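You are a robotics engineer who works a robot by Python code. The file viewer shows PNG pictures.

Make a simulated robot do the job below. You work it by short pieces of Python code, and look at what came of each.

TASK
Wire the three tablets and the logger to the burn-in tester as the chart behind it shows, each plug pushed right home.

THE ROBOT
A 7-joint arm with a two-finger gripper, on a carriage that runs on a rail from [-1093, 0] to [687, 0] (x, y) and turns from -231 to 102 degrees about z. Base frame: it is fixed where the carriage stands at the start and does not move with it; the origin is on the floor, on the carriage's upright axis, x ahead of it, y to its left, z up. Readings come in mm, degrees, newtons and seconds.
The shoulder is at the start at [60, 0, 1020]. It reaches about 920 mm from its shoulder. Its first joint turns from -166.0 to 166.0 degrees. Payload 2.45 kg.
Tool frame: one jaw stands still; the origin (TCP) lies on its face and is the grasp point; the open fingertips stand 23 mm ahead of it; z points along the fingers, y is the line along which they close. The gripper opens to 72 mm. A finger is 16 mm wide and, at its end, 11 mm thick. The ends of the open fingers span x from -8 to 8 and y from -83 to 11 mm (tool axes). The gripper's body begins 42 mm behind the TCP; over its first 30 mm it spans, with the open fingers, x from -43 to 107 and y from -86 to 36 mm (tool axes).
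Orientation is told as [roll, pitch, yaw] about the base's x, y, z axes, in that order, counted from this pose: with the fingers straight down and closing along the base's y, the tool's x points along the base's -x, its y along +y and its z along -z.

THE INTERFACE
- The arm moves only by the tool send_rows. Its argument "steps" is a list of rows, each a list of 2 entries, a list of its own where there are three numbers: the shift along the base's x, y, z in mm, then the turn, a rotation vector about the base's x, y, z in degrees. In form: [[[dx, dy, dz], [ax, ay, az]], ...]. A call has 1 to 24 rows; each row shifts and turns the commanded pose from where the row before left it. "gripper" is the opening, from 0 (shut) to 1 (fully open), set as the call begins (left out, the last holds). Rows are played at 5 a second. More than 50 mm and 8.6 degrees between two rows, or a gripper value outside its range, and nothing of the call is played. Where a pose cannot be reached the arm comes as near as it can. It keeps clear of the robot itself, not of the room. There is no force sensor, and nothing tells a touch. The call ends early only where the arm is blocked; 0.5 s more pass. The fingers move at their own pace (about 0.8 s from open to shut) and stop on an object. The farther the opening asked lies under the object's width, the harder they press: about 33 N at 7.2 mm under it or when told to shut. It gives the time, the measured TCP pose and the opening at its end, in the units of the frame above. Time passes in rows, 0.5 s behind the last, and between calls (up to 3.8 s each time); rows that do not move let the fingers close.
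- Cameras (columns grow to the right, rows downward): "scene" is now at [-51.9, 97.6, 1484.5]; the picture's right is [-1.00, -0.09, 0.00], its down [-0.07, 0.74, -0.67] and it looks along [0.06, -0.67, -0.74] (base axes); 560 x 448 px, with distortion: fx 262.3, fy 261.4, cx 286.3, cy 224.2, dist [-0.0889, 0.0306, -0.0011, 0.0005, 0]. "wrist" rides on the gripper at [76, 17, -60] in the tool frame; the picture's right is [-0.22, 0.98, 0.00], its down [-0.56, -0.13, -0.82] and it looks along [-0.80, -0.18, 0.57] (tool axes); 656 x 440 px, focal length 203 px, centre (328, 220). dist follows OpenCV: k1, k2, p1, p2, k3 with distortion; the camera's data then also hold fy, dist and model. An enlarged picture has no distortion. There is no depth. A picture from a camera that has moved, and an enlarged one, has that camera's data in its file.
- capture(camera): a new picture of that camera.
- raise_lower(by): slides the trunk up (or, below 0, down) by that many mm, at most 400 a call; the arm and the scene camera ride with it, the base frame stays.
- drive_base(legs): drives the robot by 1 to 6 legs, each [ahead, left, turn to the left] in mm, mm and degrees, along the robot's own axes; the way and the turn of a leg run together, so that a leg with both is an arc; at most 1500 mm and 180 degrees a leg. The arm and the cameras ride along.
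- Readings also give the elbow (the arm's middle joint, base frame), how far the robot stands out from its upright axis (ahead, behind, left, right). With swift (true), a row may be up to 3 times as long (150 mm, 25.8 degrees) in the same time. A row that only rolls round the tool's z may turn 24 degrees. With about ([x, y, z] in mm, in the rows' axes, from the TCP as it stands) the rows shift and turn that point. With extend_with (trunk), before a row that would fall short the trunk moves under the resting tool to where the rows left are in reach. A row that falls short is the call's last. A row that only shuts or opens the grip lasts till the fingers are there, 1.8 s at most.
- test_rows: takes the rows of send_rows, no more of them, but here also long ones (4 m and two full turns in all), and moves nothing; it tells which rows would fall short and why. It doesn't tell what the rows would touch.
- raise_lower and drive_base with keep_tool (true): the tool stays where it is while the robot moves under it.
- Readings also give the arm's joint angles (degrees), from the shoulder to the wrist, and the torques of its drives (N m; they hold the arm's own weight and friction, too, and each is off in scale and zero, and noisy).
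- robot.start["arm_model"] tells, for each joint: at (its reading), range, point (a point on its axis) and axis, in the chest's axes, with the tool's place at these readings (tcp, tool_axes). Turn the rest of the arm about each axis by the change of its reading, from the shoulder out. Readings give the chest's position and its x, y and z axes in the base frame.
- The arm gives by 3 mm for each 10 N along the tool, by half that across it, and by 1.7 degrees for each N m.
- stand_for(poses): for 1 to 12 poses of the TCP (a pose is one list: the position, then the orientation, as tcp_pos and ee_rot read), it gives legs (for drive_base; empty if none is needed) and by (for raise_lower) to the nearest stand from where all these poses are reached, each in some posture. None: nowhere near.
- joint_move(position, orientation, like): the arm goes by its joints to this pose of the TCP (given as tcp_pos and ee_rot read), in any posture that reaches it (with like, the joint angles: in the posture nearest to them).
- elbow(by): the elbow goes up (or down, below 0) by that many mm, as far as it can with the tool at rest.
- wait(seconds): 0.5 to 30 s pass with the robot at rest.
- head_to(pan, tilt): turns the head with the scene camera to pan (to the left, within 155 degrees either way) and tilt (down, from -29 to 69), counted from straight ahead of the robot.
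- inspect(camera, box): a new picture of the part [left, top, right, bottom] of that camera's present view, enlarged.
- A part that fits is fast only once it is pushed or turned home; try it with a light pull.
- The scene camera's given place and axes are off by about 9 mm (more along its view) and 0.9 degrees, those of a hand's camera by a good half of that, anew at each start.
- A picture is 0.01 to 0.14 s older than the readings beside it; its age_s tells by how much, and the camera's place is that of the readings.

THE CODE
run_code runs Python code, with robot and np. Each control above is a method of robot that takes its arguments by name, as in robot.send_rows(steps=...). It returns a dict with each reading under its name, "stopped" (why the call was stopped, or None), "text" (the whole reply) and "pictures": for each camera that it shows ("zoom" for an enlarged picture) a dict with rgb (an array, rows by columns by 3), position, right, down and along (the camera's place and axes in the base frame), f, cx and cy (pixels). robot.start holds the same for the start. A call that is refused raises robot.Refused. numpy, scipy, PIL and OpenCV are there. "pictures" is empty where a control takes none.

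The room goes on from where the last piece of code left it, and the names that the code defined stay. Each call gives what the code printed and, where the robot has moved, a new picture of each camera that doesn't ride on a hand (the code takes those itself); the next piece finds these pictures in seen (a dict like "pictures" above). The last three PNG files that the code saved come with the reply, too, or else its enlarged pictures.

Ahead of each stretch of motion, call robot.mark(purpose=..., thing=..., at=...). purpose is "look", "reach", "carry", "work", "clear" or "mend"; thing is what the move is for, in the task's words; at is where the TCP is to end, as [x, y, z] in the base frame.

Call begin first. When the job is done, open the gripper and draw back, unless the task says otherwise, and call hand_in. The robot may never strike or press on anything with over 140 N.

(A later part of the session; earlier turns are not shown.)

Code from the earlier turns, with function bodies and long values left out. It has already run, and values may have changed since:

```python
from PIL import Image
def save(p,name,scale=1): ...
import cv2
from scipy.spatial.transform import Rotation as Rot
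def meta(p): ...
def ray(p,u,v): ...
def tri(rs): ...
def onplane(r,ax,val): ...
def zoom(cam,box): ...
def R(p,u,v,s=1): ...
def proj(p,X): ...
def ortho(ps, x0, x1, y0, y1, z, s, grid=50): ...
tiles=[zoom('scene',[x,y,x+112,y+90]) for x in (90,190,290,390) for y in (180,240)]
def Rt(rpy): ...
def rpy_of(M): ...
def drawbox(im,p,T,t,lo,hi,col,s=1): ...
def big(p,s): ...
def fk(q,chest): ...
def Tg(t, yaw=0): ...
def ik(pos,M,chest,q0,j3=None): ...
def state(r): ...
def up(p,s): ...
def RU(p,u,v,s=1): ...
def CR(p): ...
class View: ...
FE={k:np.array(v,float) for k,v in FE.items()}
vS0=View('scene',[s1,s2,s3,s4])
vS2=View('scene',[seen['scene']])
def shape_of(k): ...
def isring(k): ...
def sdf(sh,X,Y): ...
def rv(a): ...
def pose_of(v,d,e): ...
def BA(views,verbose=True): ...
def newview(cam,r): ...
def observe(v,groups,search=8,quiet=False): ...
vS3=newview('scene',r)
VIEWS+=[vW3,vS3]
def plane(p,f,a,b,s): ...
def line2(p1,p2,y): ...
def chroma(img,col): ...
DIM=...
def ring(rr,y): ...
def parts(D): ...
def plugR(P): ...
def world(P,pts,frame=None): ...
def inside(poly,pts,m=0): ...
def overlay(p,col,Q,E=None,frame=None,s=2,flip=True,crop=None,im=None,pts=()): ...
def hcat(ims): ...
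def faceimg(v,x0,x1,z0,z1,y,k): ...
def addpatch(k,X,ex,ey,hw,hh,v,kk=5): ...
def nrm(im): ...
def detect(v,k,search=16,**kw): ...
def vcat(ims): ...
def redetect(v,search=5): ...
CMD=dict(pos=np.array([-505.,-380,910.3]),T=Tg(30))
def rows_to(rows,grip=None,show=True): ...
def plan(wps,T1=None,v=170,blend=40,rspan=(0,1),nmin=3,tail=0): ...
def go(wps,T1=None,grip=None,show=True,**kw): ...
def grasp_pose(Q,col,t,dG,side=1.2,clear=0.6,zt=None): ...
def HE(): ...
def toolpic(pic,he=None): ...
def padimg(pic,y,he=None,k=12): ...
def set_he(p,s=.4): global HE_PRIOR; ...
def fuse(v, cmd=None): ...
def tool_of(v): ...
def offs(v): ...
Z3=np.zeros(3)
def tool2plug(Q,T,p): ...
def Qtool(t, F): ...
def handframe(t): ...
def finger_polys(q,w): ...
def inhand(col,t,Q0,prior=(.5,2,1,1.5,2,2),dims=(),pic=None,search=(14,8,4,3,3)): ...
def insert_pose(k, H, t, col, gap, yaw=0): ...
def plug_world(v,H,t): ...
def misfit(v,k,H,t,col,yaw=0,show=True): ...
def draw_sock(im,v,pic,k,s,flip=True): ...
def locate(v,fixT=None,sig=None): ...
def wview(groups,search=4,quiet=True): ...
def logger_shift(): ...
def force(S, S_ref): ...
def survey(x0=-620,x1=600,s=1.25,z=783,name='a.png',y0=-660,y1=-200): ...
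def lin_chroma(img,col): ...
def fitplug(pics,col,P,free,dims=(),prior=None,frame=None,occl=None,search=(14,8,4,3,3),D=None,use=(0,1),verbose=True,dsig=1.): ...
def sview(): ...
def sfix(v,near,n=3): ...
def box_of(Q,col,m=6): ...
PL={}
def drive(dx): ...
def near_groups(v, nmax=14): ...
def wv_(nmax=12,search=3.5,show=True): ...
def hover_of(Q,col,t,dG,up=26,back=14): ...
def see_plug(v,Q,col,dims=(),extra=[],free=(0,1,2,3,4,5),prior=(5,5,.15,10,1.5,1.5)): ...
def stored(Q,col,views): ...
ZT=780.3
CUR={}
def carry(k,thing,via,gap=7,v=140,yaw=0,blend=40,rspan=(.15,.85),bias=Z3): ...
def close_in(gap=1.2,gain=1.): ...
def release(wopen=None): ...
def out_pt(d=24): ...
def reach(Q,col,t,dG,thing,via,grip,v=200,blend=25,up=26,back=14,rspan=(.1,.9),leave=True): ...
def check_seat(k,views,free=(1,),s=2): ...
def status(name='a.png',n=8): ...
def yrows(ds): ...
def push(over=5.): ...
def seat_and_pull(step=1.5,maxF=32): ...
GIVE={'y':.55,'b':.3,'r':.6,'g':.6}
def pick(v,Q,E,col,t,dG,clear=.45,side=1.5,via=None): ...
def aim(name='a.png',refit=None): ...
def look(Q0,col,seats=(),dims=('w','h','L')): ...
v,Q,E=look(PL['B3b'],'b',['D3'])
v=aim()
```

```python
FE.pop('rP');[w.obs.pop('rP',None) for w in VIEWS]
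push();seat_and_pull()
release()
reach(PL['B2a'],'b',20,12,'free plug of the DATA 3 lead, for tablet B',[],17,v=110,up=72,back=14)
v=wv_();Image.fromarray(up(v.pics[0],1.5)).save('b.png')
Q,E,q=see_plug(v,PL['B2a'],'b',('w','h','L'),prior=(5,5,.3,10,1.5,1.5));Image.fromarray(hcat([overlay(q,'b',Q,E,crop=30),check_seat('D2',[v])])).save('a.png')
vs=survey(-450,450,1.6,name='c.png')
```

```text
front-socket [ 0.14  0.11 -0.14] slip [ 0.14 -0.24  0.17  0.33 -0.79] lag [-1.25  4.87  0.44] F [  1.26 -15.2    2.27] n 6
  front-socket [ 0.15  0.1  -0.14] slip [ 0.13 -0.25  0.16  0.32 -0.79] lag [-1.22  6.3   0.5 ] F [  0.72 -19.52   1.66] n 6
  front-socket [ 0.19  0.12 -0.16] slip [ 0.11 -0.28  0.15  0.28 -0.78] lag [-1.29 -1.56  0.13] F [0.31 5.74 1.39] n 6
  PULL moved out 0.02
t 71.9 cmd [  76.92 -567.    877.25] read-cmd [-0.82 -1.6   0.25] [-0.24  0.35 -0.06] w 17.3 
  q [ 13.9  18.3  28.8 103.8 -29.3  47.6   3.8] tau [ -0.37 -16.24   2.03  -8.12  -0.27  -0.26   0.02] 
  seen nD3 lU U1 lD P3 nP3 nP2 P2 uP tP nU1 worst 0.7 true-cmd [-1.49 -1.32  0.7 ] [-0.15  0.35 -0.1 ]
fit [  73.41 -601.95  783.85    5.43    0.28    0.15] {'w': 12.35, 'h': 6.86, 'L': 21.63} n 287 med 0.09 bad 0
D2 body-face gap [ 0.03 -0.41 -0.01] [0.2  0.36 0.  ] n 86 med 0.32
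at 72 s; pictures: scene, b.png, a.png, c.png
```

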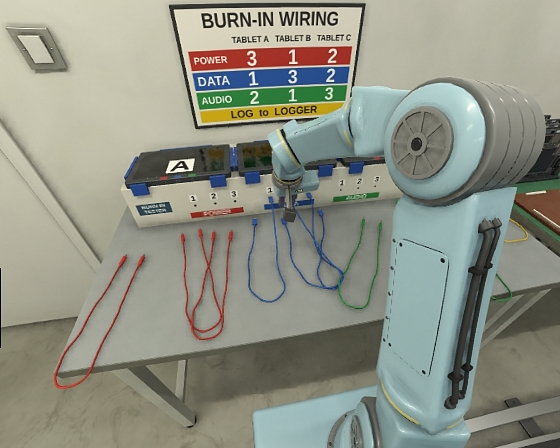

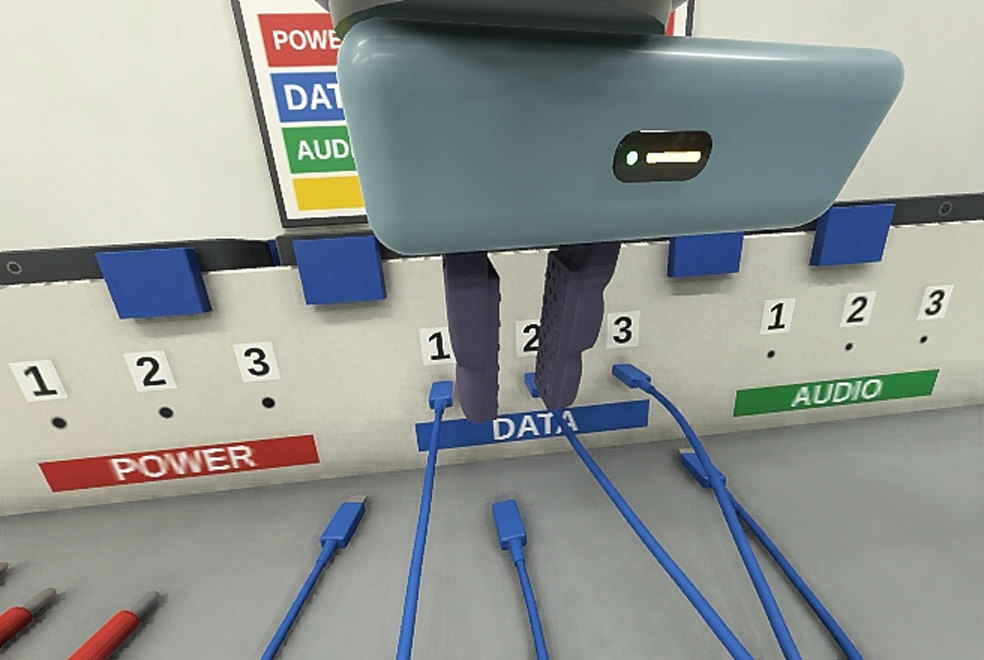

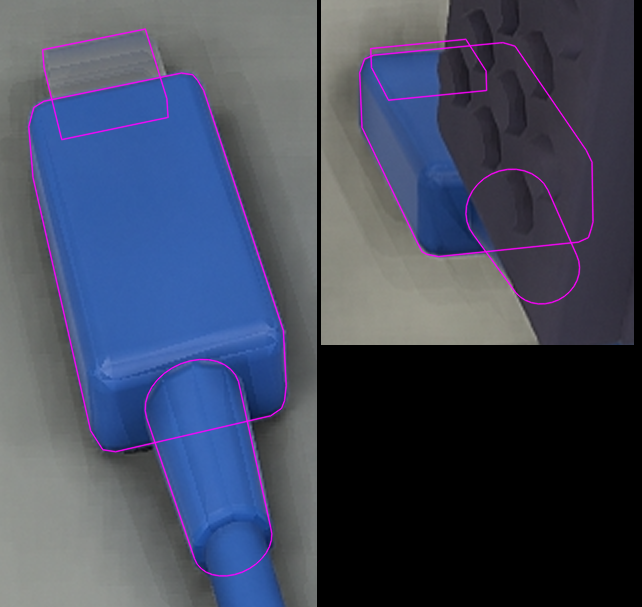

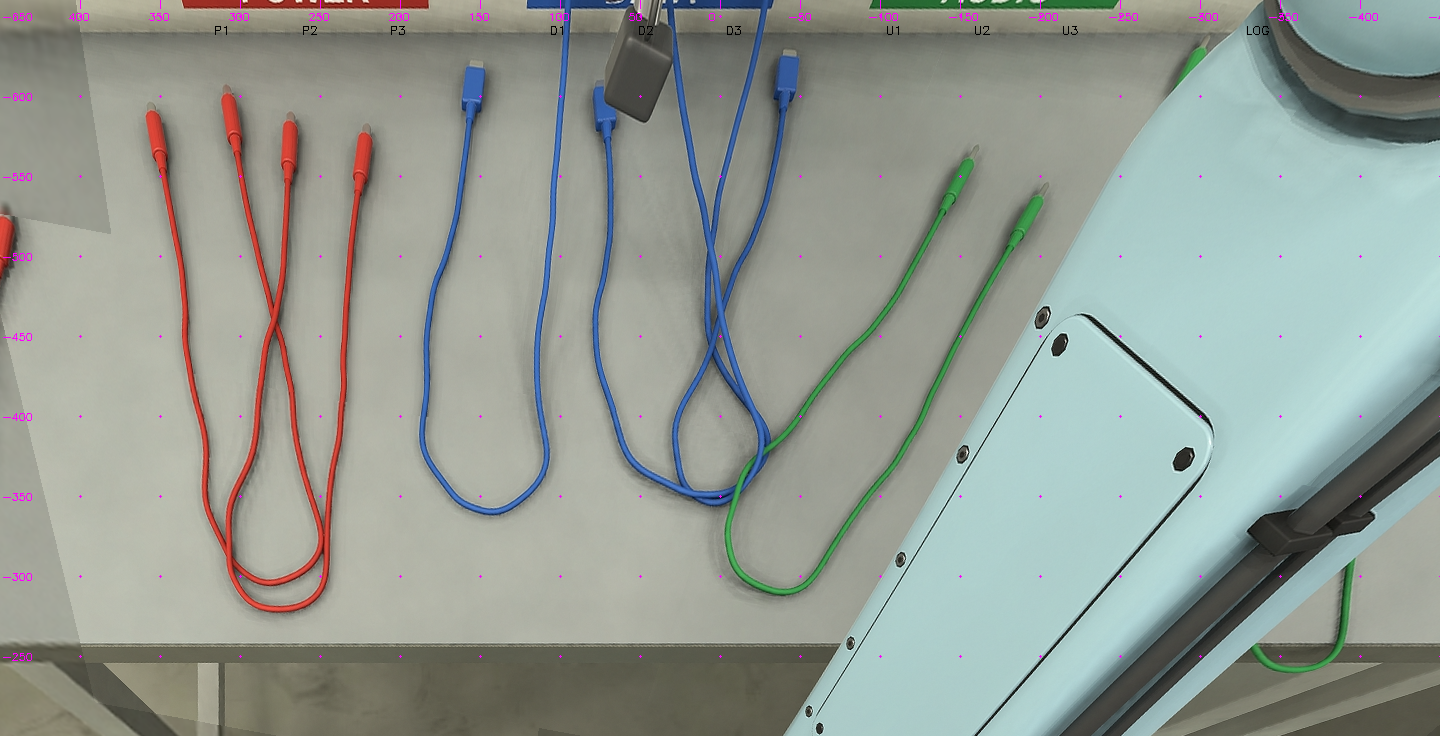

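```python
pick(v,Q,E,'b',20,12.5,via=np.array([-1.,4,20]))
carry('Bb','DATA 3 lead plug to tablet B blue socket',[lambda p,ip:np.array([p[0],p[1]+2,900]),lambda p,ip:ip+[0,18,0]],v=160,blend=35,rspan=(.4,.9))
aim();close_in();v=aim();Image.fromarray(up(v.pics[0],1.4)).save('b.png')
```

```text
t 74.9 cmd [  80.63 -579.77  804.4 ] read-cmd [-1.13 -0.73 -0.2 ] [0.06 0.28 0.01] w 11.1 
  q [  9.2  24.8  23.9 107.7 -32.1  36.2  14. ] tau [  0.19 -18.71   2.29  -6.91  -0.13  -0.3   -0.05] 
  seen P3 nP3 P2 uP tP nP2 tU worst 0.6 true-cmd [-0.97 -1.32  0.54] [-0.    0.23 -0.02]
fit [ -5.53 -20.23 -20.55   0.16  -0.45   0.71] {} n 158 med 0.23 bad 0
  expected [ -5.88 -20.22 -21.02   0.     0.15   0.  ] side gap was 2.09 tip over table 0.29
t 77.0 cmd [  52.28 -610.19  938.96] read-cmd [-0.98 -1.71 -0.76] [-0.15  0.08  0.27] w 11.1 
  q [ 12.1  20.8  24.9  88.2 -31.7  62.8  -0.6] tau [  0.31 -19.23   1.71  -7.81  -0.18  -0.45   0.07] 
  seen Br gBr nD2 nD1 nD3 U1 tD lD nP3 P3 nU1 worst 1.9 true-cmd [-1.31 -1.28  0.04] [-0.11  0.05  0.31]
fit [ -5.4  -20.23 -20.52   0.48  -0.58   0.42] {} n 128 med 0.14 bad 0
  tip-socket [-1.18  5.65  0.1 ] angles [ 0.33 -0.13  0.12]
  seen Br gBr nD2 nD1 nD3 U1 tD lD nP3 P3 nU1 worst 2.1 true-cmd [-1.43 -0.74  0.15] [-0.1   0.07  0.26]
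fit [ -5.42 -20.23 -20.52   0.41  -0.57   0.51] {} n 128 med 0.14 bad 0
  tip-socket [-0.15  1.75  0.1 ] angles [ 0.28 -0.12  0.15]
at 78 s; pictures: scene, a.png, b.png
```

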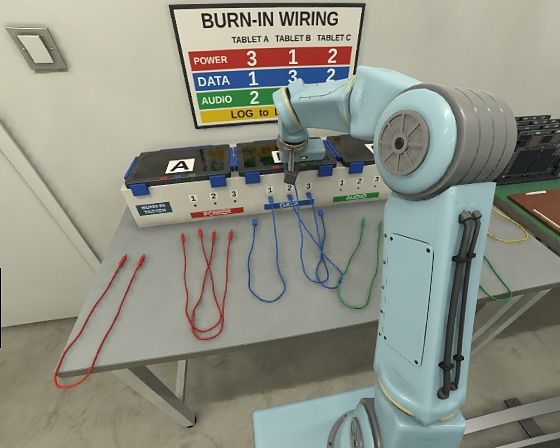

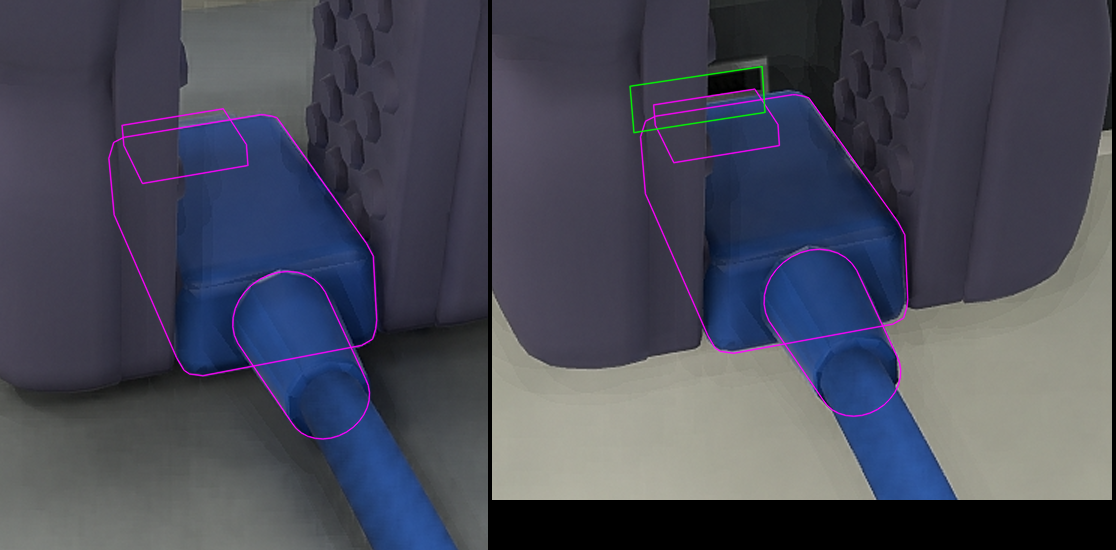

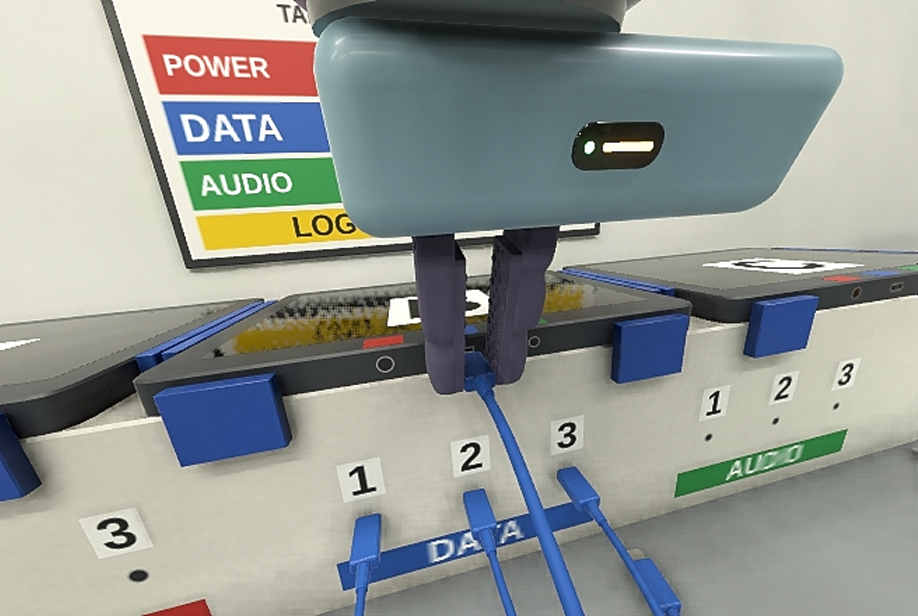

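```python
def resid(v): return {k:np.round(o['X']-FE[k],2) if False else np.round((o['xy']-v.n(FE[k])[0])*np.linalg.norm(FE[k]-v.p),2) for k,o in v.obs.items()}
push();print(resid(CUR['v']));seat_and_pull();print(resid(CUR['v']))
```

```text
front-socket [ 0.09 -0.   -0.03] slip [ 0.19 -0.36  0.24  0.36 -0.92] lag [-1.16  4.02  0.32] F [  1.51 -16.17   2.24] n 6
{'gBr': array([-0.02,  0.01]), 'Bg': array([0.06, 0.1 ]), 'nD2': array([-0.07, -0.13]), 'nD1': array([-0.12, -0.02]), 'nD3': array([-0.01, -0.11]), 'tD': array([0.1 , 0.04])}
  front-socket [ 0.09 -0.02  0.  ] slip [ 0.15 -0.37  0.22  0.27 -0.89] lag [-1.13  5.4   0.44] F [  1.06 -22.76   3.18] n 6
  front-socket [0.12 0.06 0.06] slip [ 0.15 -0.37  0.24  0.24 -0.94] lag [-1.21 -2.22  0.19] F [-0.85  4.6   1.98] n 7
  PULL moved out 0.08
{'Br': array([-0.01,  0.07]), 'gBr': array([0.05, 0.03]), 'nD2': array([-0.01, -0.09]), 'nD1': array([-0.02, -0.09]), 'nD3': array([-0.01, -0.03]), 'tD': array([0.08, 0.06]), 'nP3': array([-0.04, -0.04])}
at 80 s; pictures: scene, b.png
```

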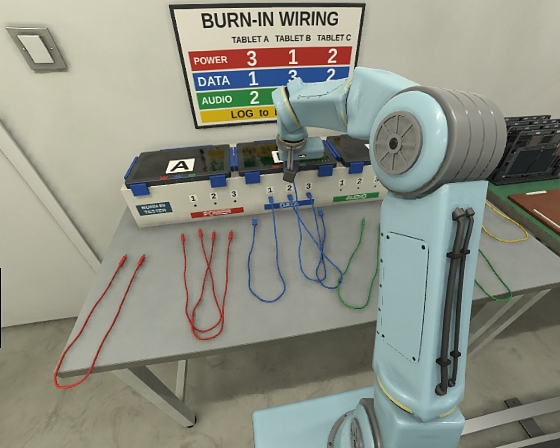

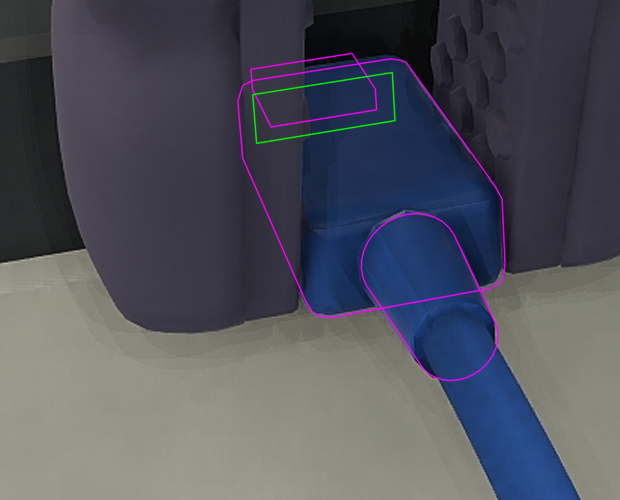

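```python
DIM['g'].update(w=8.,h=8.,L=24.,e=1.,s0=3.0,s1=2.3,sL=9.,mL=13.)
vs=sview();sfix(vs,np.array([-150.,-600,783]))
ims=[]
for n,(x,y,yw) in {'G1a':(-156,-558,-28),'G1b':(-199,-537,-29)}.items():
    Q=[x,y,784.3,yw,0,0];pic=vs.shoot(box_of(Q,'g'));ex=stored(Q,'g',[vS3,vS2])
    PL[n],E=fitplug([vs.cp(pic)],'g',Q,[0,1,3],('w','L'),dsig=.5);ims.append(overlay(vs.cp(pic),'g',PL[n],E,s=4,flip=False,crop=30))
Image.fromarray(hcat(ims)).save('c.png')
release()
reach(PL['G1a'],'g',30,14,'green audio lead plug for AUDIO 1',[lambda o,h:np.array([h[0]+30,h[1]-30,o[2]-15])],15,v=200,blend=60)
v,Q,E=look(PL['G1a'],'g',[],dims=('w','L','s0','s1','sL'))
```

```text
fit [-153.87 -555.55  784.3   -27.97    0.      0.  ] {'w': 7.85, 'L': 24.0} n 41 med 0.06 bad 0
fit [-192.02 -536.04  784.3   -25.82    0.      0.  ] {'w': 7.97, 'L': 24.0} n 18 med 0.03 bad 1
t 83.0 cmd [-130.32 -522.94  830.82] read-cmd [-1.68 -0.06 -0.02] [ 0.22 -0.02  0.02] w 15.1 
  q [ 19.9  13.9   7.9 120.2 -35.3  22.4  35.2] tau [ -0.36 -15.58   0.97  -6.59  -0.26  -0.26  -0.01] 
  seen U1 U2 tU nU1 nU2 lU rD worst 0.8 true-cmd [-2.   -0.75  0.81] [0.06 0.01 0.02]
fit [-153.71 -555.49  784.31  -27.69   -0.69    0.  ] {'w': 8.33, 'L': 24.34, 's0': 2.96, 's1': 2.26, 'sL': 9.0} n 200 med 0.15 bad 0
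at 83 s; pictures: scene, c.png, a.png, b.png
```

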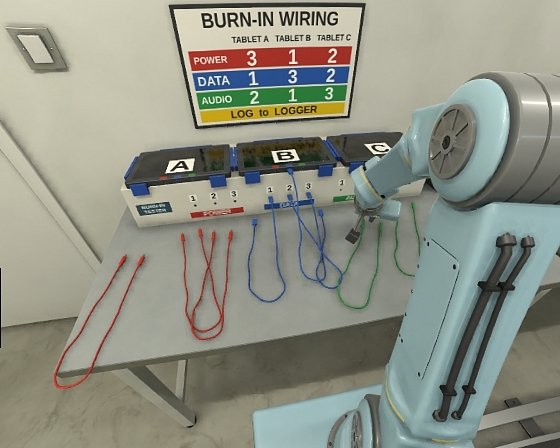

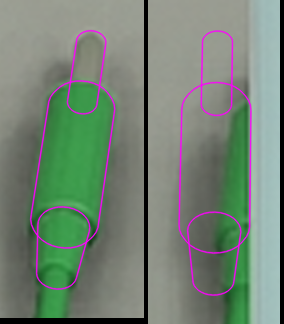

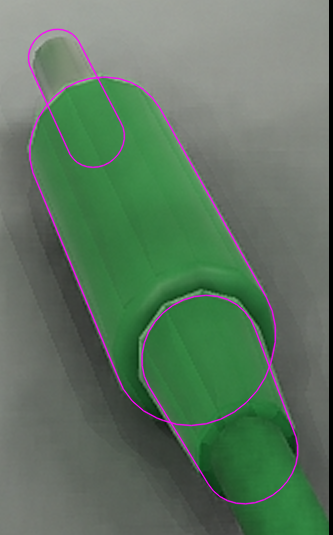

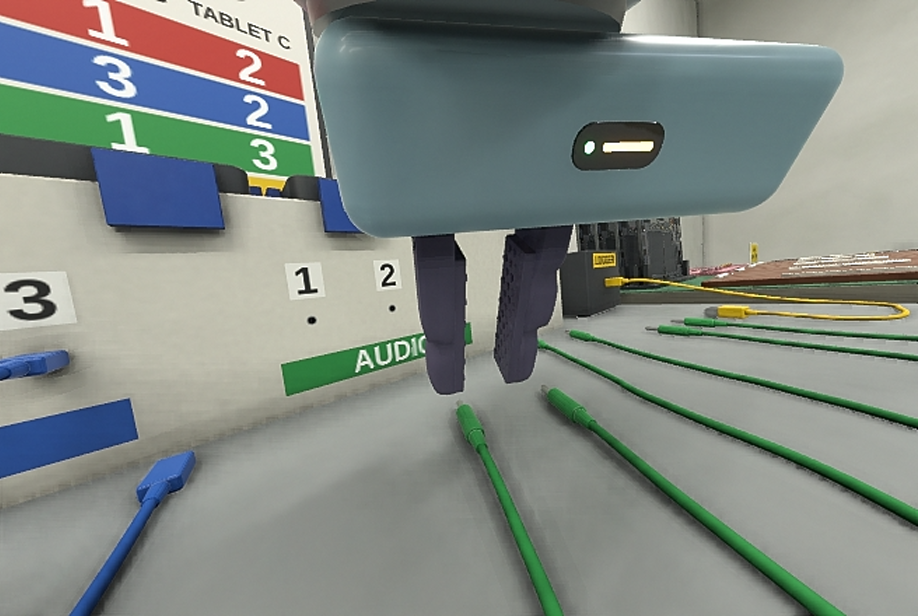

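```python
DIM['g'].update(w=8.3,h=8.3,L=24.2,s0=2.96,s1=2.26)
Qb,Eb,qb=see_plug(v,[-199,-537,784.4,-28,0,0],'g',('w','L'),prior=(5,5,.3,10,1.5,1.5));PL['G1b']=Qb
pic=vs.best(box_of(Q,'g',0))
Q,E,q=see_plug(v,Q,'g',('w','L'),extra=[vs.cp(pic)],prior=(5,5,.3,10,1.5,1.5))
Image.fromarray(hcat([overlay(qb,'g',Qb,Eb,crop=30),overlay(q,'g',Q,E,crop=30)])).save('c.png')
pick(v,Q,E,'g',30,13.5,clear=.35)
carry('U1','green audio lead plug to AUDIO 1',[lambda p,ip:p+[8,-4,36],lambda p,ip:ip+[-3,20,-2]])
aim()
```

```text
fit [-196.48 -532.07  784.47  -29.35   -0.78    0.  ] {'w': 8.23, 'L': 24.29} n 186 med 0.12 bad 0
fit [-153.53 -555.25  784.44  -27.64   -0.84    0.  ] {'w': 8.31, 'L': 24.22} n 247 med 0.17 bad 0
t 85.0 cmd [-134.87 -534.88  803.76] read-cmd [-0.83 -0.52  1.14] [ 0.1   0.08 -0.19] w 8.1 
  q [ 16.6  17.7   4.  120.1 -38.3  18.   40.8] tau [ -0.23 -15.49   0.47  -5.62  -0.15  -0.21   0.05] 
  seen tU U1 U2 lU rD worst 0.2 true-cmd [-1.09 -0.69  0.41] [ 0.07  0.07 -0.15]
fit [ -3.56 -25.61 -19.61  -0.03  -0.07  -0.  ] {} n 55 med 0.26 bad 0
  expected [ -3.55 -25.61 -19.75   0.    -0.82   0.  ] side gap was 2.18 tip over table -0.05
t 87.2 cmd [-104.86 -597.37  854.57] read-cmd [-2.14 -1.63  0.23] [-0.05 -0.    0.18] w 8.1 
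  q [ 40.2  23.   35.1 105.6 -25.1  30.4  -4.9] tau [ -0.5  -18.18   2.87  -7.5   -0.19  -0.47   0.03] 
  seen U2 tU uU U3 rD nD3 nU3 nLOG Bg rU nD2 worst 2.6 true-cmd [-1.89 -0.9  -0.29] [-0.12  0.02  0.07]
fit [ -3.66 -25.61 -19.57  -0.17  -0.33  -0.  ] {} n 53 med 0.40 bad 3
  tip-socket [-1.85  6.06 -0.21] angles [ 0.06 -0.14  0.02]
at 87 s; pictures: scene, c.png, a.png
```

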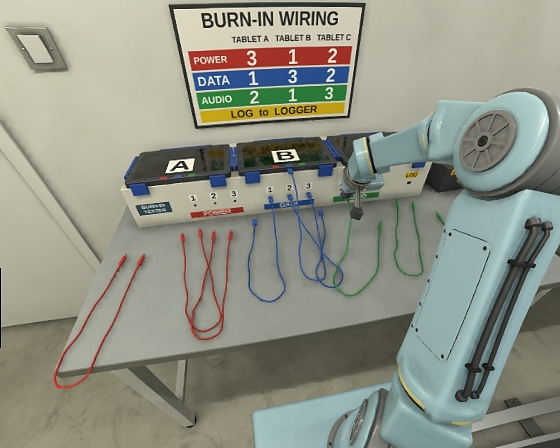

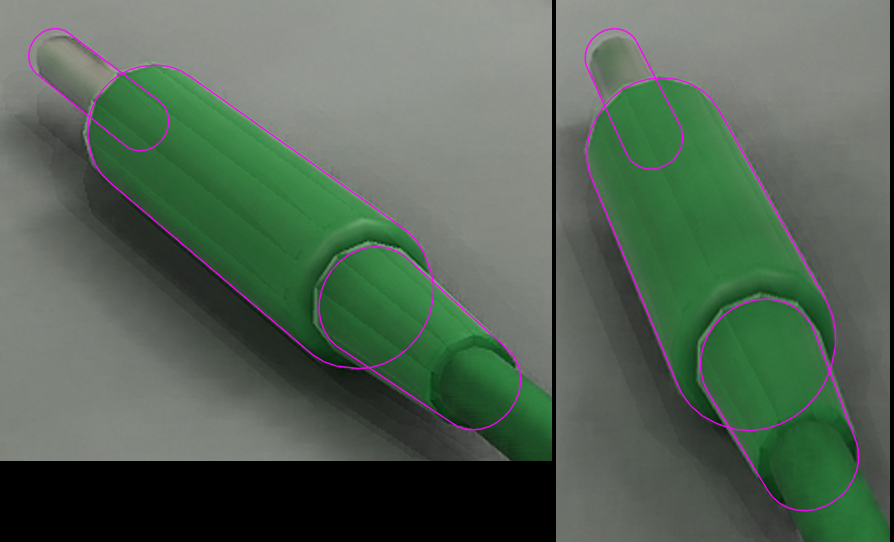

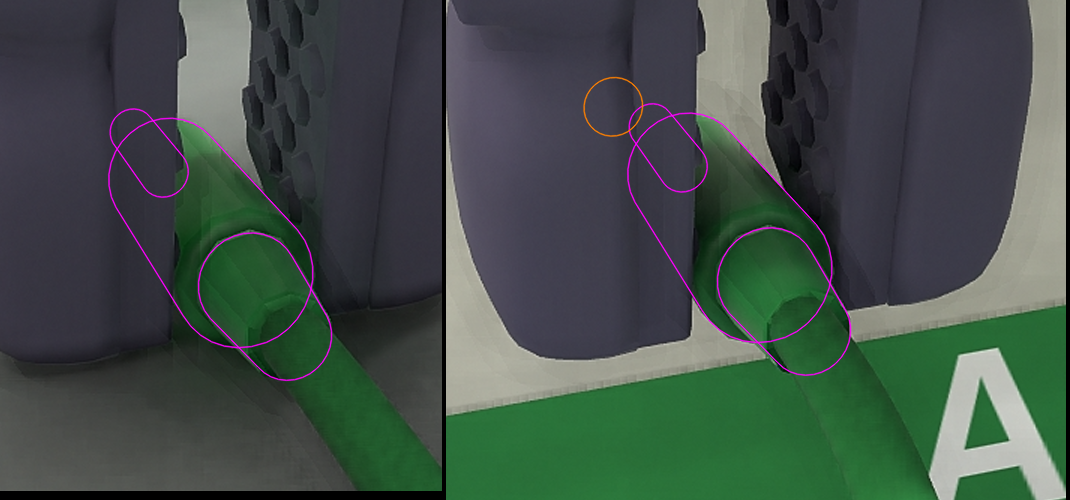

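```python
CMD['pos']=CMD['pos']+[-1.4,-.7,.2]
CUR['H']=np.array([-3.72,-25.61,-19.64,-.05,-.2,0]);CUR['e'],_=misfit(CUR['v'],'U1',CUR['H'],30,'g')
close_in(1.6);v=aim()
def side_view(k,name='c.png'):
    vs=sview();sfix(vs,FE[k]+[40,30,0]);pic=vs.shoot([FE[k]+[20,30,15],FE[k]+[-20,0,-15]]);q=vs.cp(pic)
    Fw,Rw=plug_world(CUR['v'],CUR['H'],CUR['t']);Q=np.r_[Fw,Rot.from_matrix(Rw).as_euler('ZXY',degrees=True)]
    a=overlay(q,CUR['col'],Q,s=6,flip=False);a=draw_sock(a,vs,pic,k,6,False);u=((vs.px(pic,FE[k])[0]+.5)*6).astype(int)
    sl=(slice(max(u[1]-150,0),u[1]+350),slice(max(u[0]-230,0),u[0]+330));Image.fromarray(hcat([a[sl],big(pic,6)[sl]])).save(name);return vs
vs=side_view('U1')
```

```text
tip-socket (side,out,up) [-2.    6.06 -0.21] yaw,pitch,roll [ 0.05 -0.27  0.02] | true-cmd [-0.49 -0.2  -0.49] [-0.12  0.02  0.07]
  seen lU tU nU2 U2 nU3 U3 uU rU rD nD3 Bg nD2 worst 2.6 true-cmd [-0.14  0.13 -0.32] [-0.16  0.03  0.02]
fit [ -3.63 -25.61 -19.59  -0.14  -0.28  -0.  ] {} n 52 med 0.35 bad 2
  tip-socket [0.3  1.92 0.2 ] angles [-0.01 -0.32  0.03]
at 88 s; pictures: scene, a.png, c.png
```

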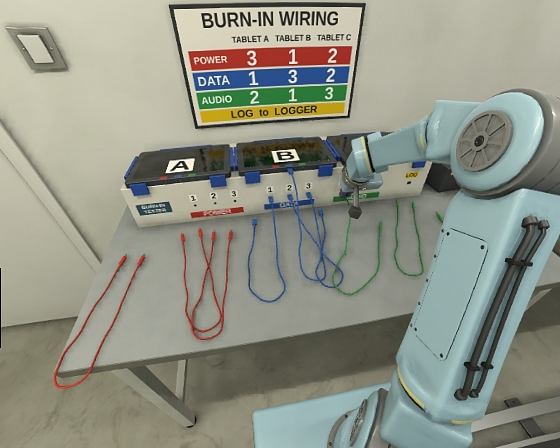

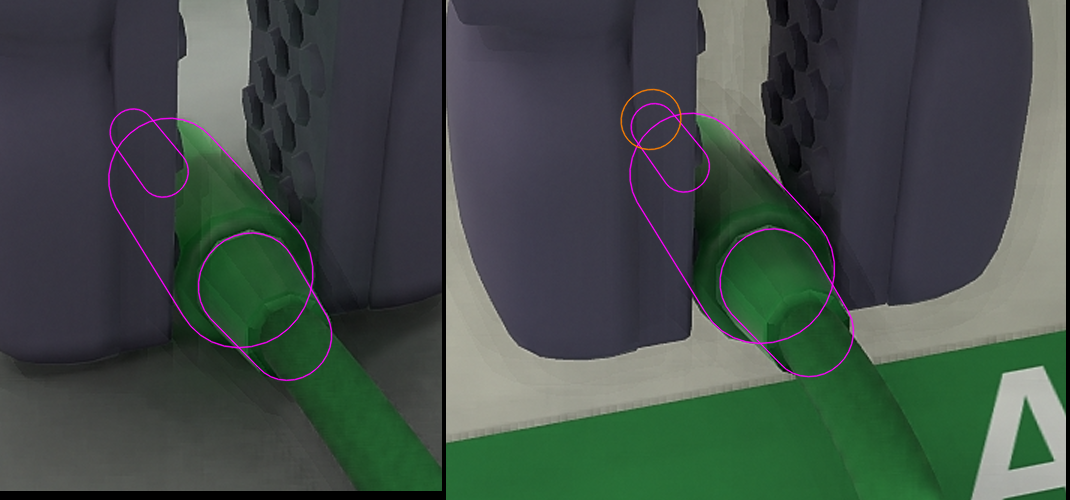

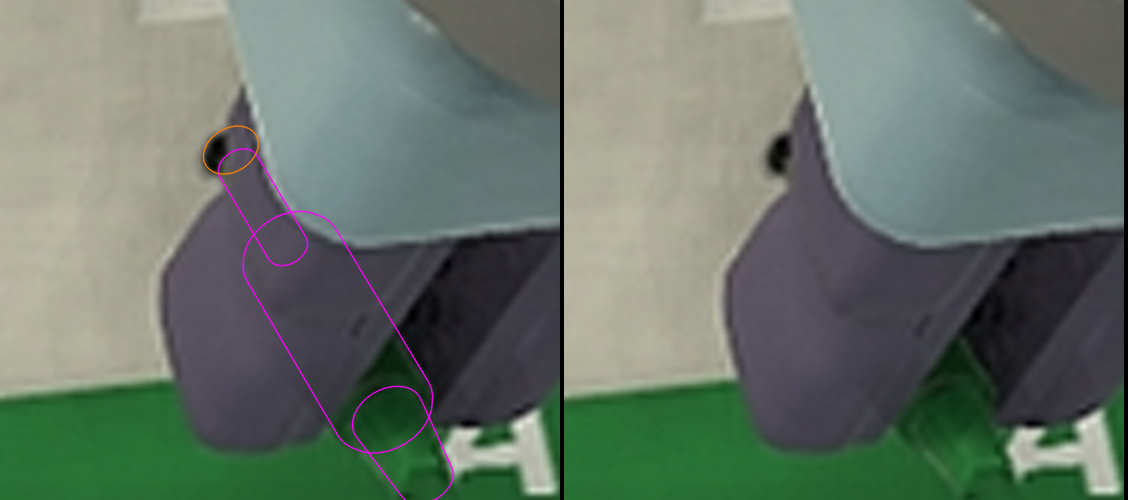

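```python
def enter(depth=4.):
    e=CUR['e'];first=max(0,min(.5,e[1]-.7));rest=e[1]+depth-first
    rows_to([(np.array([-e[0],-first,-e[2]]),Z3)]+yrows([rest*.4,rest*.6]),show=False);status('b.png')
    lagd=CUR['lag'][1]-CUR['lag0'][1];d=DIM[CUR['col']]['mL']-CUR['gapb'];print('  tip depth %.1f lag %.1f'%(d,lagd));return d
def push_rest(over=5.):
    rest=CUR['gapb']-(CUR['lag'][1]-CUR['lag0'][1])+over;n=int(np.ceil(rest/4.5))
    rows_to(yrows([rest/n]*n),show=False);status('b.png')
d=enter()
```

```text
front-socket [0.14 9.81 0.26] slip [ 0.08 -0.33 -0.19  0.1   0.13] lag [-0.    0.85  0.13] F [ 0.17 -2.6   0.07] n 8
  tip depth 3.2 lag 0.7
at 89 s; pictures: scene, b.png
```

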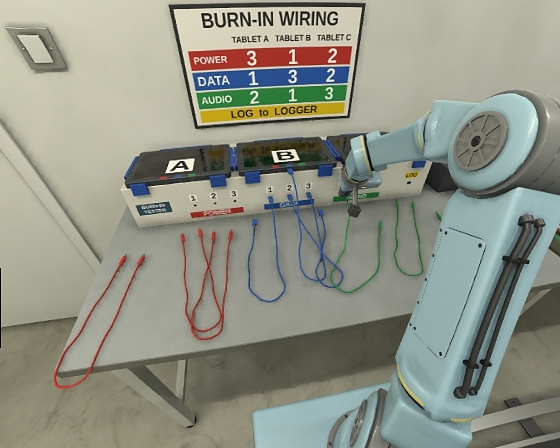

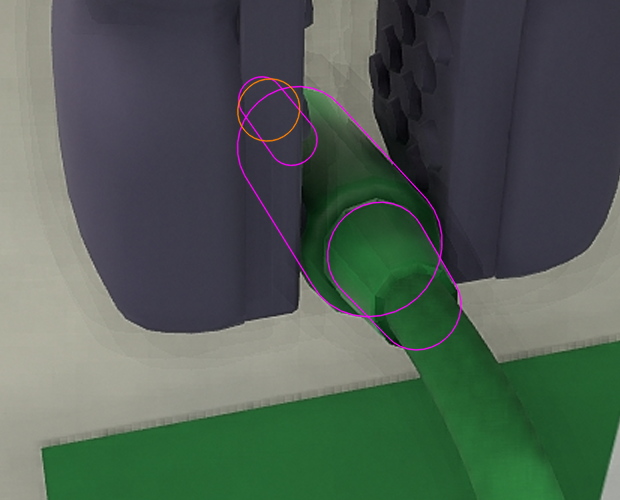

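```python
push_rest();seat_and_pull()
```

```text
front-socket [ 0.09 -0.22  0.27] slip [ 0.05 -0.43 -0.04  0.15 -0.44] lag [0.   4.74 0.34] F [  1.25 -15.39   0.8 ] n 8
  front-socket [ 0.03 -0.28  0.25] slip [ 0.06 -0.4  -0.06  0.19 -0.37] lag [-0.04  6.1   0.43] F [ -0.84 -21.15   1.52] n 8
  front-socket [-0.07 -0.33  0.1 ] slip [ 0.08 -0.4  -0.03  0.31 -0.58] lag [-0.21 -1.59 -0.  ] F [1.75 3.29 1.21] n 8
  PULL moved out -0.05
at 91 s; pictures: scene, b.png
```

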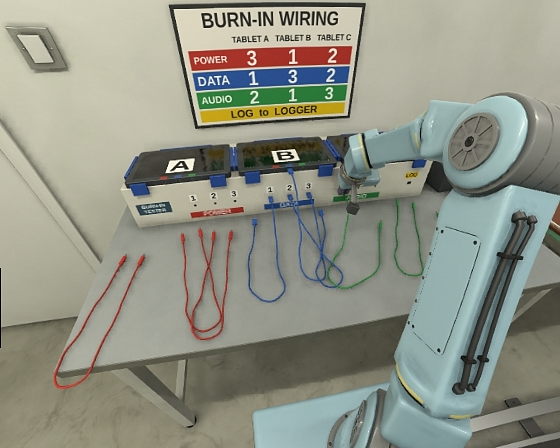

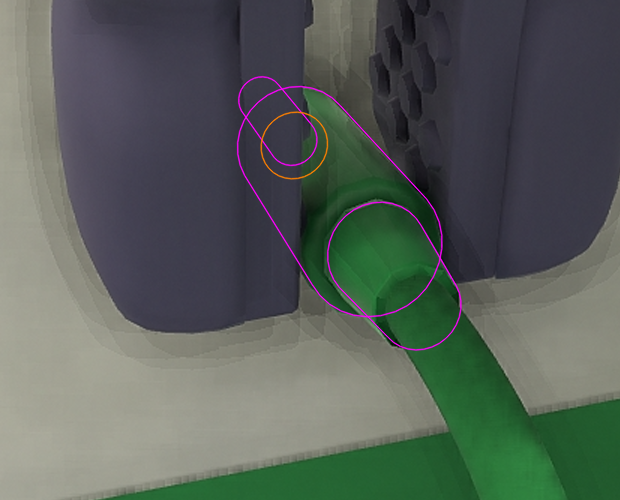

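```python
def scene_plug(name,col,Q0=None,vs=None):
    vs=vs or sview();Q=np.array(PL[name] if Q0 is None else Q0,float);Q[2]=ZT+DIM[col]['h']/2;Q[4:]=0
    if not vs.obs: sfix(vs,np.array([Q[0]+60,-610,790.]))
    pic=vs.shoot(box_of(Q,col,15));Qn,E=fitplug([vs.cp(pic)],col,Q,[0,1,3],search=(20,12,8,4,3))
    if E['n']>30 and E['med']<.25: PL[name]=Qn
    else: print('  not taken')
    return overlay(vs.cp(pic),col,Qn,E,s=4,flip=False,crop=80)
Image.fromarray(scene_plug('G1b','g')).save('c.png')
release()
reach(PL['G1b'],'g',20,13,'free plug of the AUDIO 1 lead, for tablet B',[lambda o,h:np.array([h[0]+15,h[1]-25,o[2]])],15,v=170,blend=40)
v,Q,E=look(PL['G1b'],'g',['U1'],dims=('w','L'))
```

```text
fit [-196.4  -532.1   784.45  -29.94    0.      0.  ] {} n 47 med 0.27 bad 0
  not taken
t 93.4 cmd [-174.61 -504.71  831.25] read-cmd [0.61 0.91 0.75] [0.05 0.08 0.12] w 14.0 
  q [ 37.6  16.1  20.9 114.9 -27.7  36.4  15.6] tau [ -0.33 -15.74   1.86  -6.67  -0.22  -0.12  -0.02] 
  seen U2 uU tU U3 nU1 LOG worst 0.1 true-cmd [-0.03 -0.53 -0.57] [0.05 0.07 0.14]
fit [-196.44 -532.74  784.5   -29.52   -0.64    0.  ] {'w': 8.17, 'L': 24.84} n 194 med 0.10 bad 0
U1 body-face gap [-0.   -1.55 -0.  ] [ 0.51 -0.13  0.  ] n 88 med 0.21
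at 93 s; pictures: scene, c.png, a.png, b.png
```

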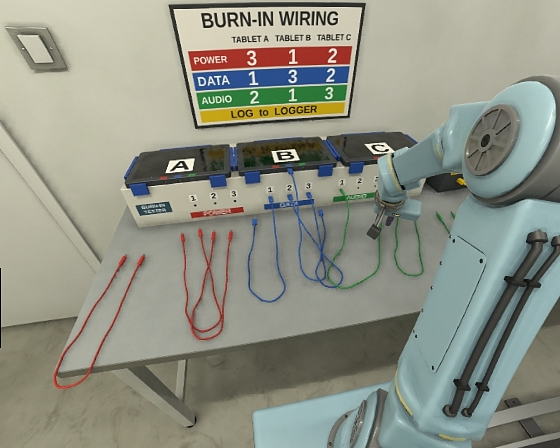

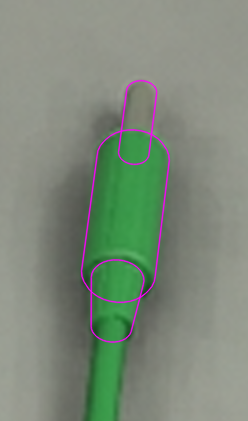

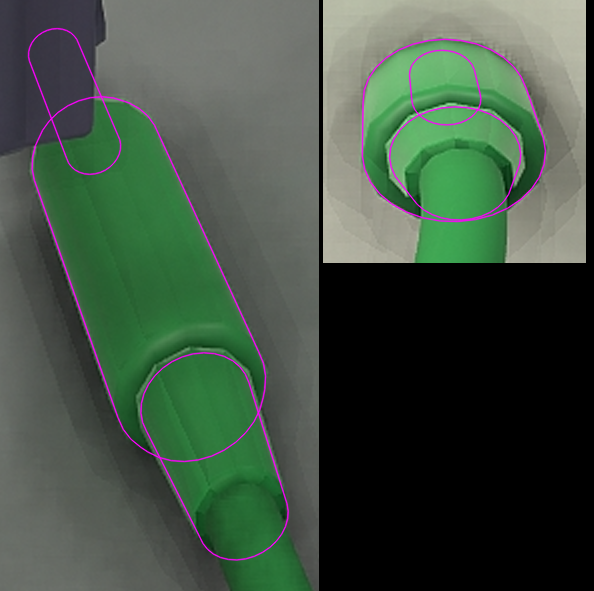

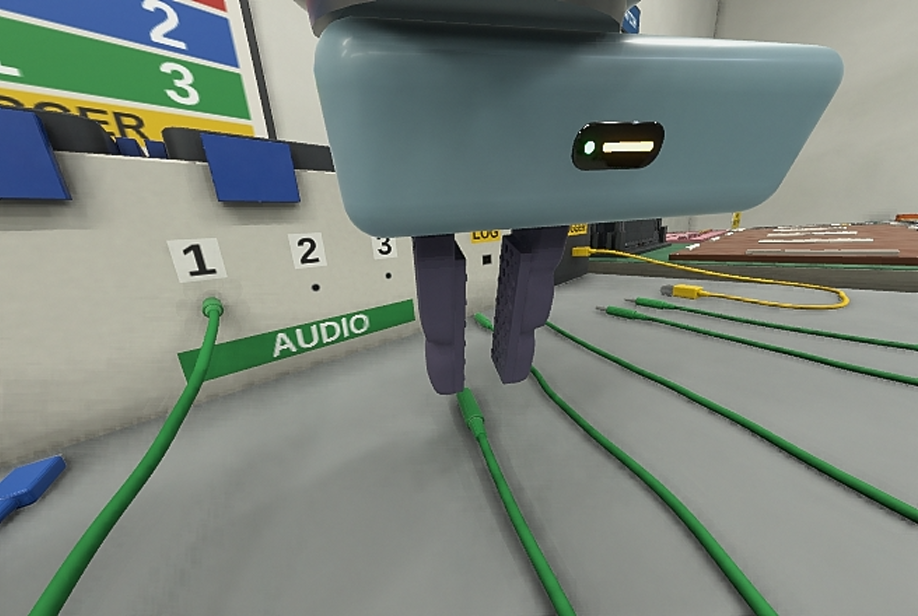

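```python
DIM['g'].update(w=8.25,h=8.25,L=24.2);GIVE['g']=.45
Q,E,q=see_plug(v,Q,'g',(),prior=(5,5,.3,10,1.5,1.5))
pick(v,Q,E,'g',20,13,clear=.4)
carry('Bg','AUDIO 1 lead plug to tablet B green socket',[lambda p,ip:np.array([p[0]+35,p[1]-15,900]),lambda p,ip:ip+[-8,40,0]],v=190,blend=70,rspan=(.1,.8))
aim();close_in(1.5);v=aim()
```

```text
fit [-196.56 -532.91  784.36  -29.12   -1.93    0.  ] {} n 188 med 0.13 bad 0
t 95.4 cmd [-181.62 -517.18  805.62] read-cmd [0.12 0.38 0.08] [0.23 0.18 0.09] w 8.5 
  q [ 35.6  19.9  18.8 114.4 -29.6  33.   18.9] tau [ -0.53 -16.47   1.61  -6.89  -0.14  -0.24   0.03] 
  seen uU tU nU1 worst 0.1 true-cmd [ 0.31 -0.55 -0.22] [0.1  0.21 0.05]
fit [ -3.62 -20.67 -21.22   1.06  -1.76  -0.  ] {} n 106 med 0.22 bad 2
  expected [ -3.67 -20.68 -21.06   0.    -1.91   0.  ] side gap was 1.72 tip over table 0.75
t 97.8 cmd [  14.49 -603.85  939.56] read-cmd [ 0.51  0.55 -0.96] [-0.23  0.27  0.04] w 8.5 
  q [ 22.5  21.   33.6  89.4 -35.1  64.6  -1.6] tau [  0.29 -18.31   2.55  -7.76  -0.2   -0.38   0.07] 
  seen gBb Br gBr nD1 nU1 lU nU2 worst 1.6 true-cmd [ 0.25  0.5  -0.65] [-0.14  0.35  0.05]
fit [ -3.54 -20.67 -21.15   1.    -1.82  -0.  ] {} n 112 med 0.21 bad 3
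  tip-socket [ 0.22  7.45 -0.42] angles [ 0.37 -0.67  0.34]
  seen gBb gBr nD1 nU1 nU2 lU worst 1.8 true-cmd [ 0.11  0.55 -0.7 ] [-0.04  0.36  0.03]
fit [ -3.55 -20.67 -21.21   0.99  -1.68  -0.  ] {} n 104 med 0.22 bad 8
  tip-socket [-0.16  1.59 -0.11] angles [ 0.35 -0.57  0.36]
at 98 s; pictures: scene, a.png
```

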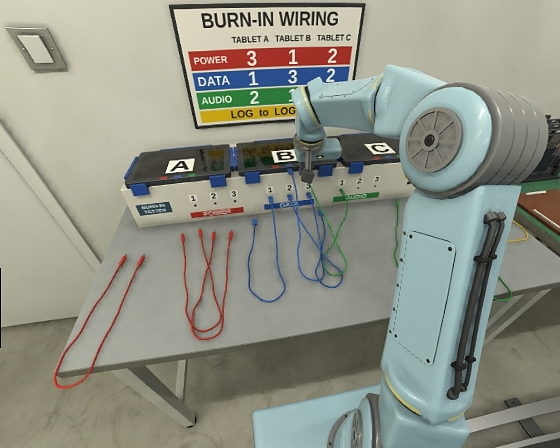

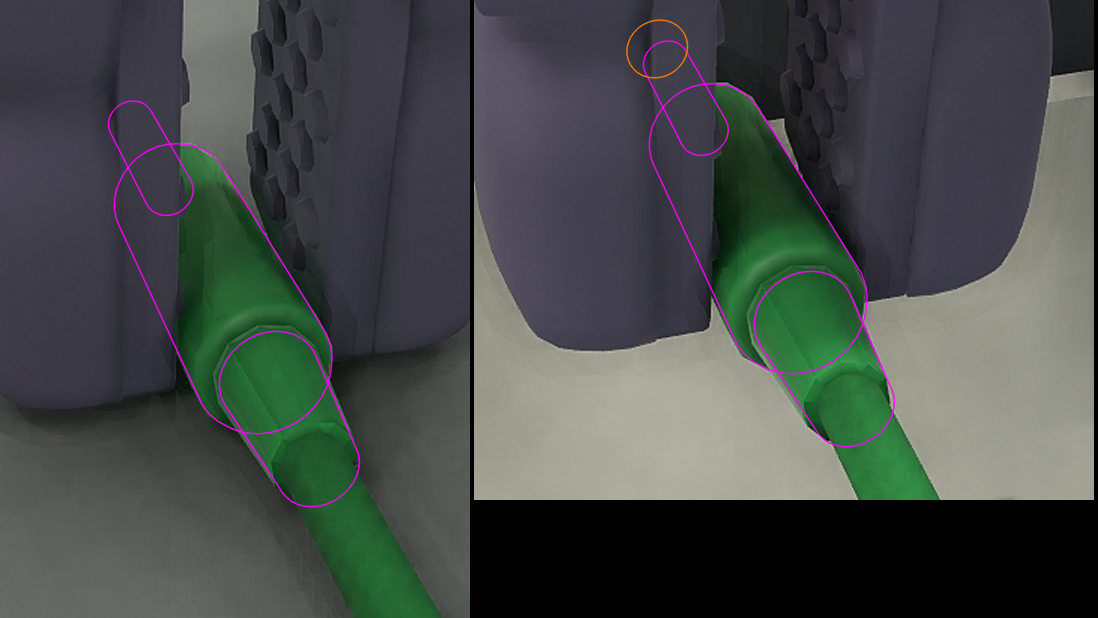

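```python
q=CUR['q']
for pr,H0,dims in (((.3,1.,.5,.2,.3,.01),[-3.67,-20.5,-21.,0,-.6,0],()),((.3,.3,.5,.5,1,.01),[-3.67,-20.5,-21.,0,-.6,0],('L','w','s0','s1'))):
    H,Eh=fitplug([q],'g',H0,[0,1,2,3,4],dims,prior=pr,frame=handframe(20),occl=[finger_polys(q,0)],search=(8,4,3,3));misfit(CUR['v'],'Bg',H,20,'g')
    if not dims: Ha=H
Image.fromarray(hcat([overlay(q,'g',Ha,frame=handframe(20),s=2,crop=50),overlay(q,'g',H,Eh,frame=handframe(20),s=2,crop=50)])).save('a.png')
```

```text
fit [ -3.63 -20.07 -21.25   0.33  -0.41   0.  ] {} n 100 med 0.28 bad 5
tip-socket (side,out,up) [-0.32  2.2  -0.42] yaw,pitch,roll [-0.39  0.77  0.37] | true-cmd [ 0.11  0.55 -0.7 ] [-0.04  0.36  0.03]
fit [ -3.55 -20.48 -21.19   0.41  -0.29   0.  ] {'L': 24.81, 'w': 8.23, 's0': 2.92, 's1': 2.26} n 100 med 0.19 bad 8
tip-socket (side,out,up) [-0.23  1.78 -0.4 ] yaw,pitch,roll [-0.31  0.9   0.37] | true-cmd [ 0.11  0.55 -0.7 ] [-0.04  0.36  0.03]
at 98 s; pictures: a.png
```

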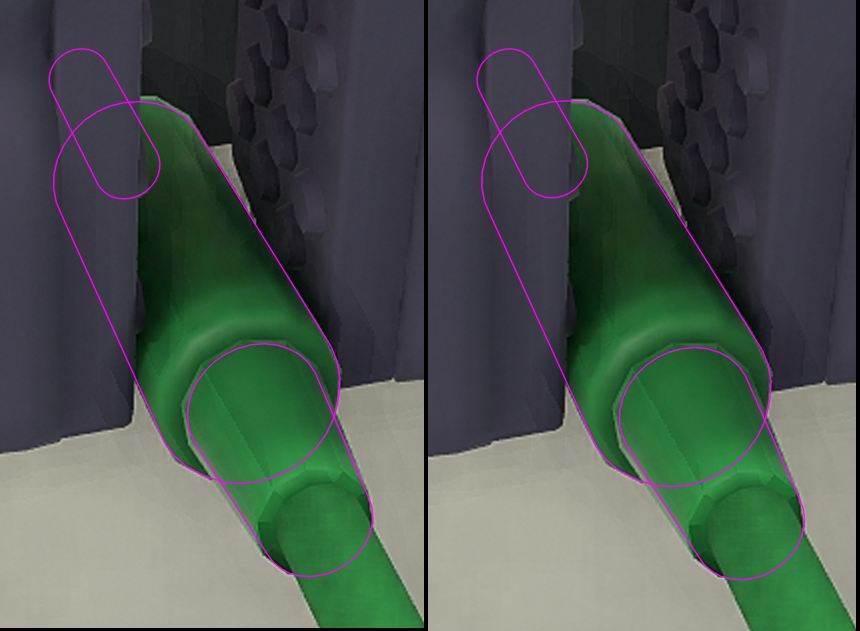

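```python
DIM['g'].update(L=24.7,s0=3.05)
CUR['H']=np.array([-3.62,-20.5,-21.2,.3,-.4,0]);CUR['e'],_=misfit(CUR['v'],'Bg',CUR['H'],20,'g')
d=enter();assert d>2.3
push_rest();seat_and_pull()
```

```text
tip-socket (side,out,up) [-0.33  1.77 -0.39] yaw,pitch,roll [-0.42  0.79  0.37] | true-cmd [ 0.11  0.55 -0.7 ] [-0.04  0.36  0.03]
  front-socket [0.27 9.39 0.37] slip [-0.   -0.1   0.21  0.08 -0.73] lag [ 0.3   0.98 -0.53] F [ 0.51 -3.08  2.14] n 4
  tip depth 3.6 lag 0.4
  front-socket [ 0.25 -1.09  0.25] slip [-0.12 -0.23  0.02 -0.19 -0.55] lag [ 0.25  4.3  -0.49] F [  1.02 -14.3    2.73] n 3
  front-socket [ 0.26 -1.29  0.28] slip [-0.1  -0.23  0.03 -0.13 -0.6 ] lag [ 0.25  5.54 -0.42] F [  1.31 -19.62   2.66] n 3
  front-socket [ 0.21 -1.04  0.29] slip [-0.09 -0.17  0.06 -0.14 -0.64] lag [ 0.19 -0.8  -0.67] F [0.64 3.52 1.76] n 4
  PULL moved out 0.26
at 102 s; pictures: scene, b.png
```

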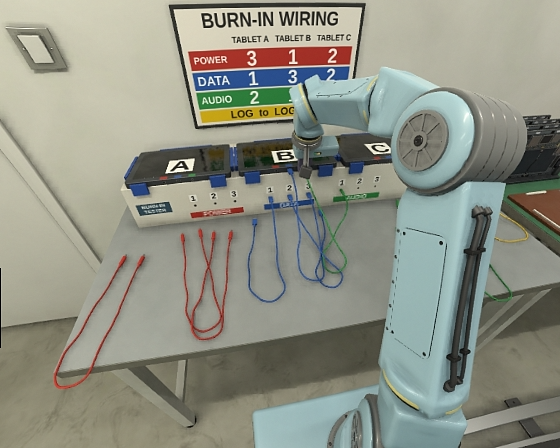

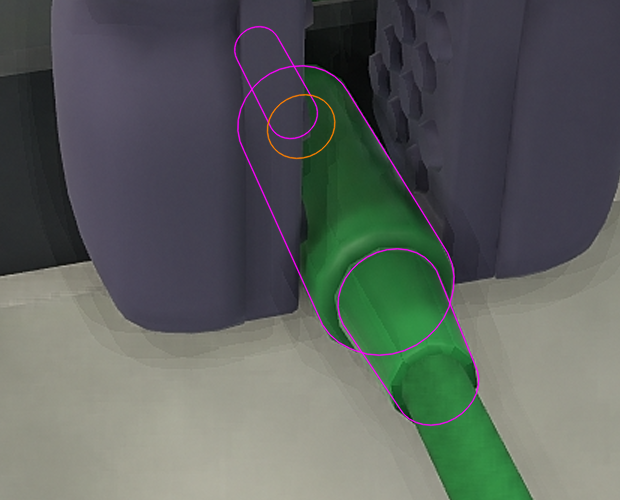

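```python
from scipy.interpolate import splprep,splev
def trace(ps,col,guide,z=782.3,s=2):
    g=np.array(guide,float);x0,x1,y0,y1=g[:,0].min()-30,g[:,0].max()+30,g[:,1].min()-30,g[:,1].max()+30
    im=ortho(ps,x0,x1,y0,y1,z,s,0);ch=np.clip(chroma(im,col),0,1).astype(np.float32)
    tck,_=splprep(g.T,s=0,k=2);P=np.array(splev(np.linspace(0,1,80),tck)).T
    for rad in (10,6,4):
        t=np.gradient(P,axis=0);n=np.c_[t[:,1],-t[:,0]]/np.linalg.norm(t,axis=1)[:,None];ts=np.linspace(-rad,rad,41)
        S=P[:,None]+ts[None,:,None]*n[:,None];w=cv2.remap(ch,((x1-S[...,0])*s).astype(np.float32),((S[...,1]-y0)*s).astype(np.float32),cv2.INTER_LINEAR)**3+1e-6
        P=P+n*((w*ts).sum(1)/w.sum(1))[:,None];tck,_=splprep(P.T,s=25);P=np.array(splev(np.linspace(0,1,80),tck)).T
    for a in P: cv2.circle(im,(int((x1-a[0])*s),int((a[1]-y0)*s)),1,(255,255,0),-1)
    return np.linalg.norm(np.diff(P,axis=0),axis=1).sum(),im
p3=[vS3.cp(p) for p in sorted(vS3.pics,key=lambda p:p['f'])];p3=[vS3.cp(vS3.pics[0])]
p0=[vS0.cp(p) for p in tiles]
ims=[]
for n,ps,col,g in [('G3',p3,'g',[(-381,-507),(-355,-400),(-332,-300),(-335,-255),(-358,-241),(-385,-255),(-395,-320),(-410,-400),(-428,-498)]),
 ('G2',p3,'g',[(-284,-595),(-230,-505),(-185,-425),(-168,-375),(-178,-348),(-200,-343),(-225,-360),(-260,-440),(-328,-573)]),
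 ('R3',p0,'r',[(269,-545),(278,-460),(292,-380),(308,-330),(300,-290),(275,-279),(250,-292),(243,-350),(234,-440),(226,-535)]),
 ('R2',p0,'r',[(346,-553),(333,-450),(318,-350),(302,-308),(278,-295),(252,-308),(250,-340),(275,-450),(300,-565)]),
 ('R1',p0,'r',[(497,-495),(520,-400),(540,-290),(537,-240),(512,-224),(487,-238),(470,-330),(450,-487)])]:
    L,im=trace(ps,col,g);print(n,round(L));ims.append(im)
Image.fromarray(hcat(ims)).save('a.png')
```

```text
G3 565
G2 567
R3 563
R2 578
R1 566
at 102 s; pictures: a.png
```

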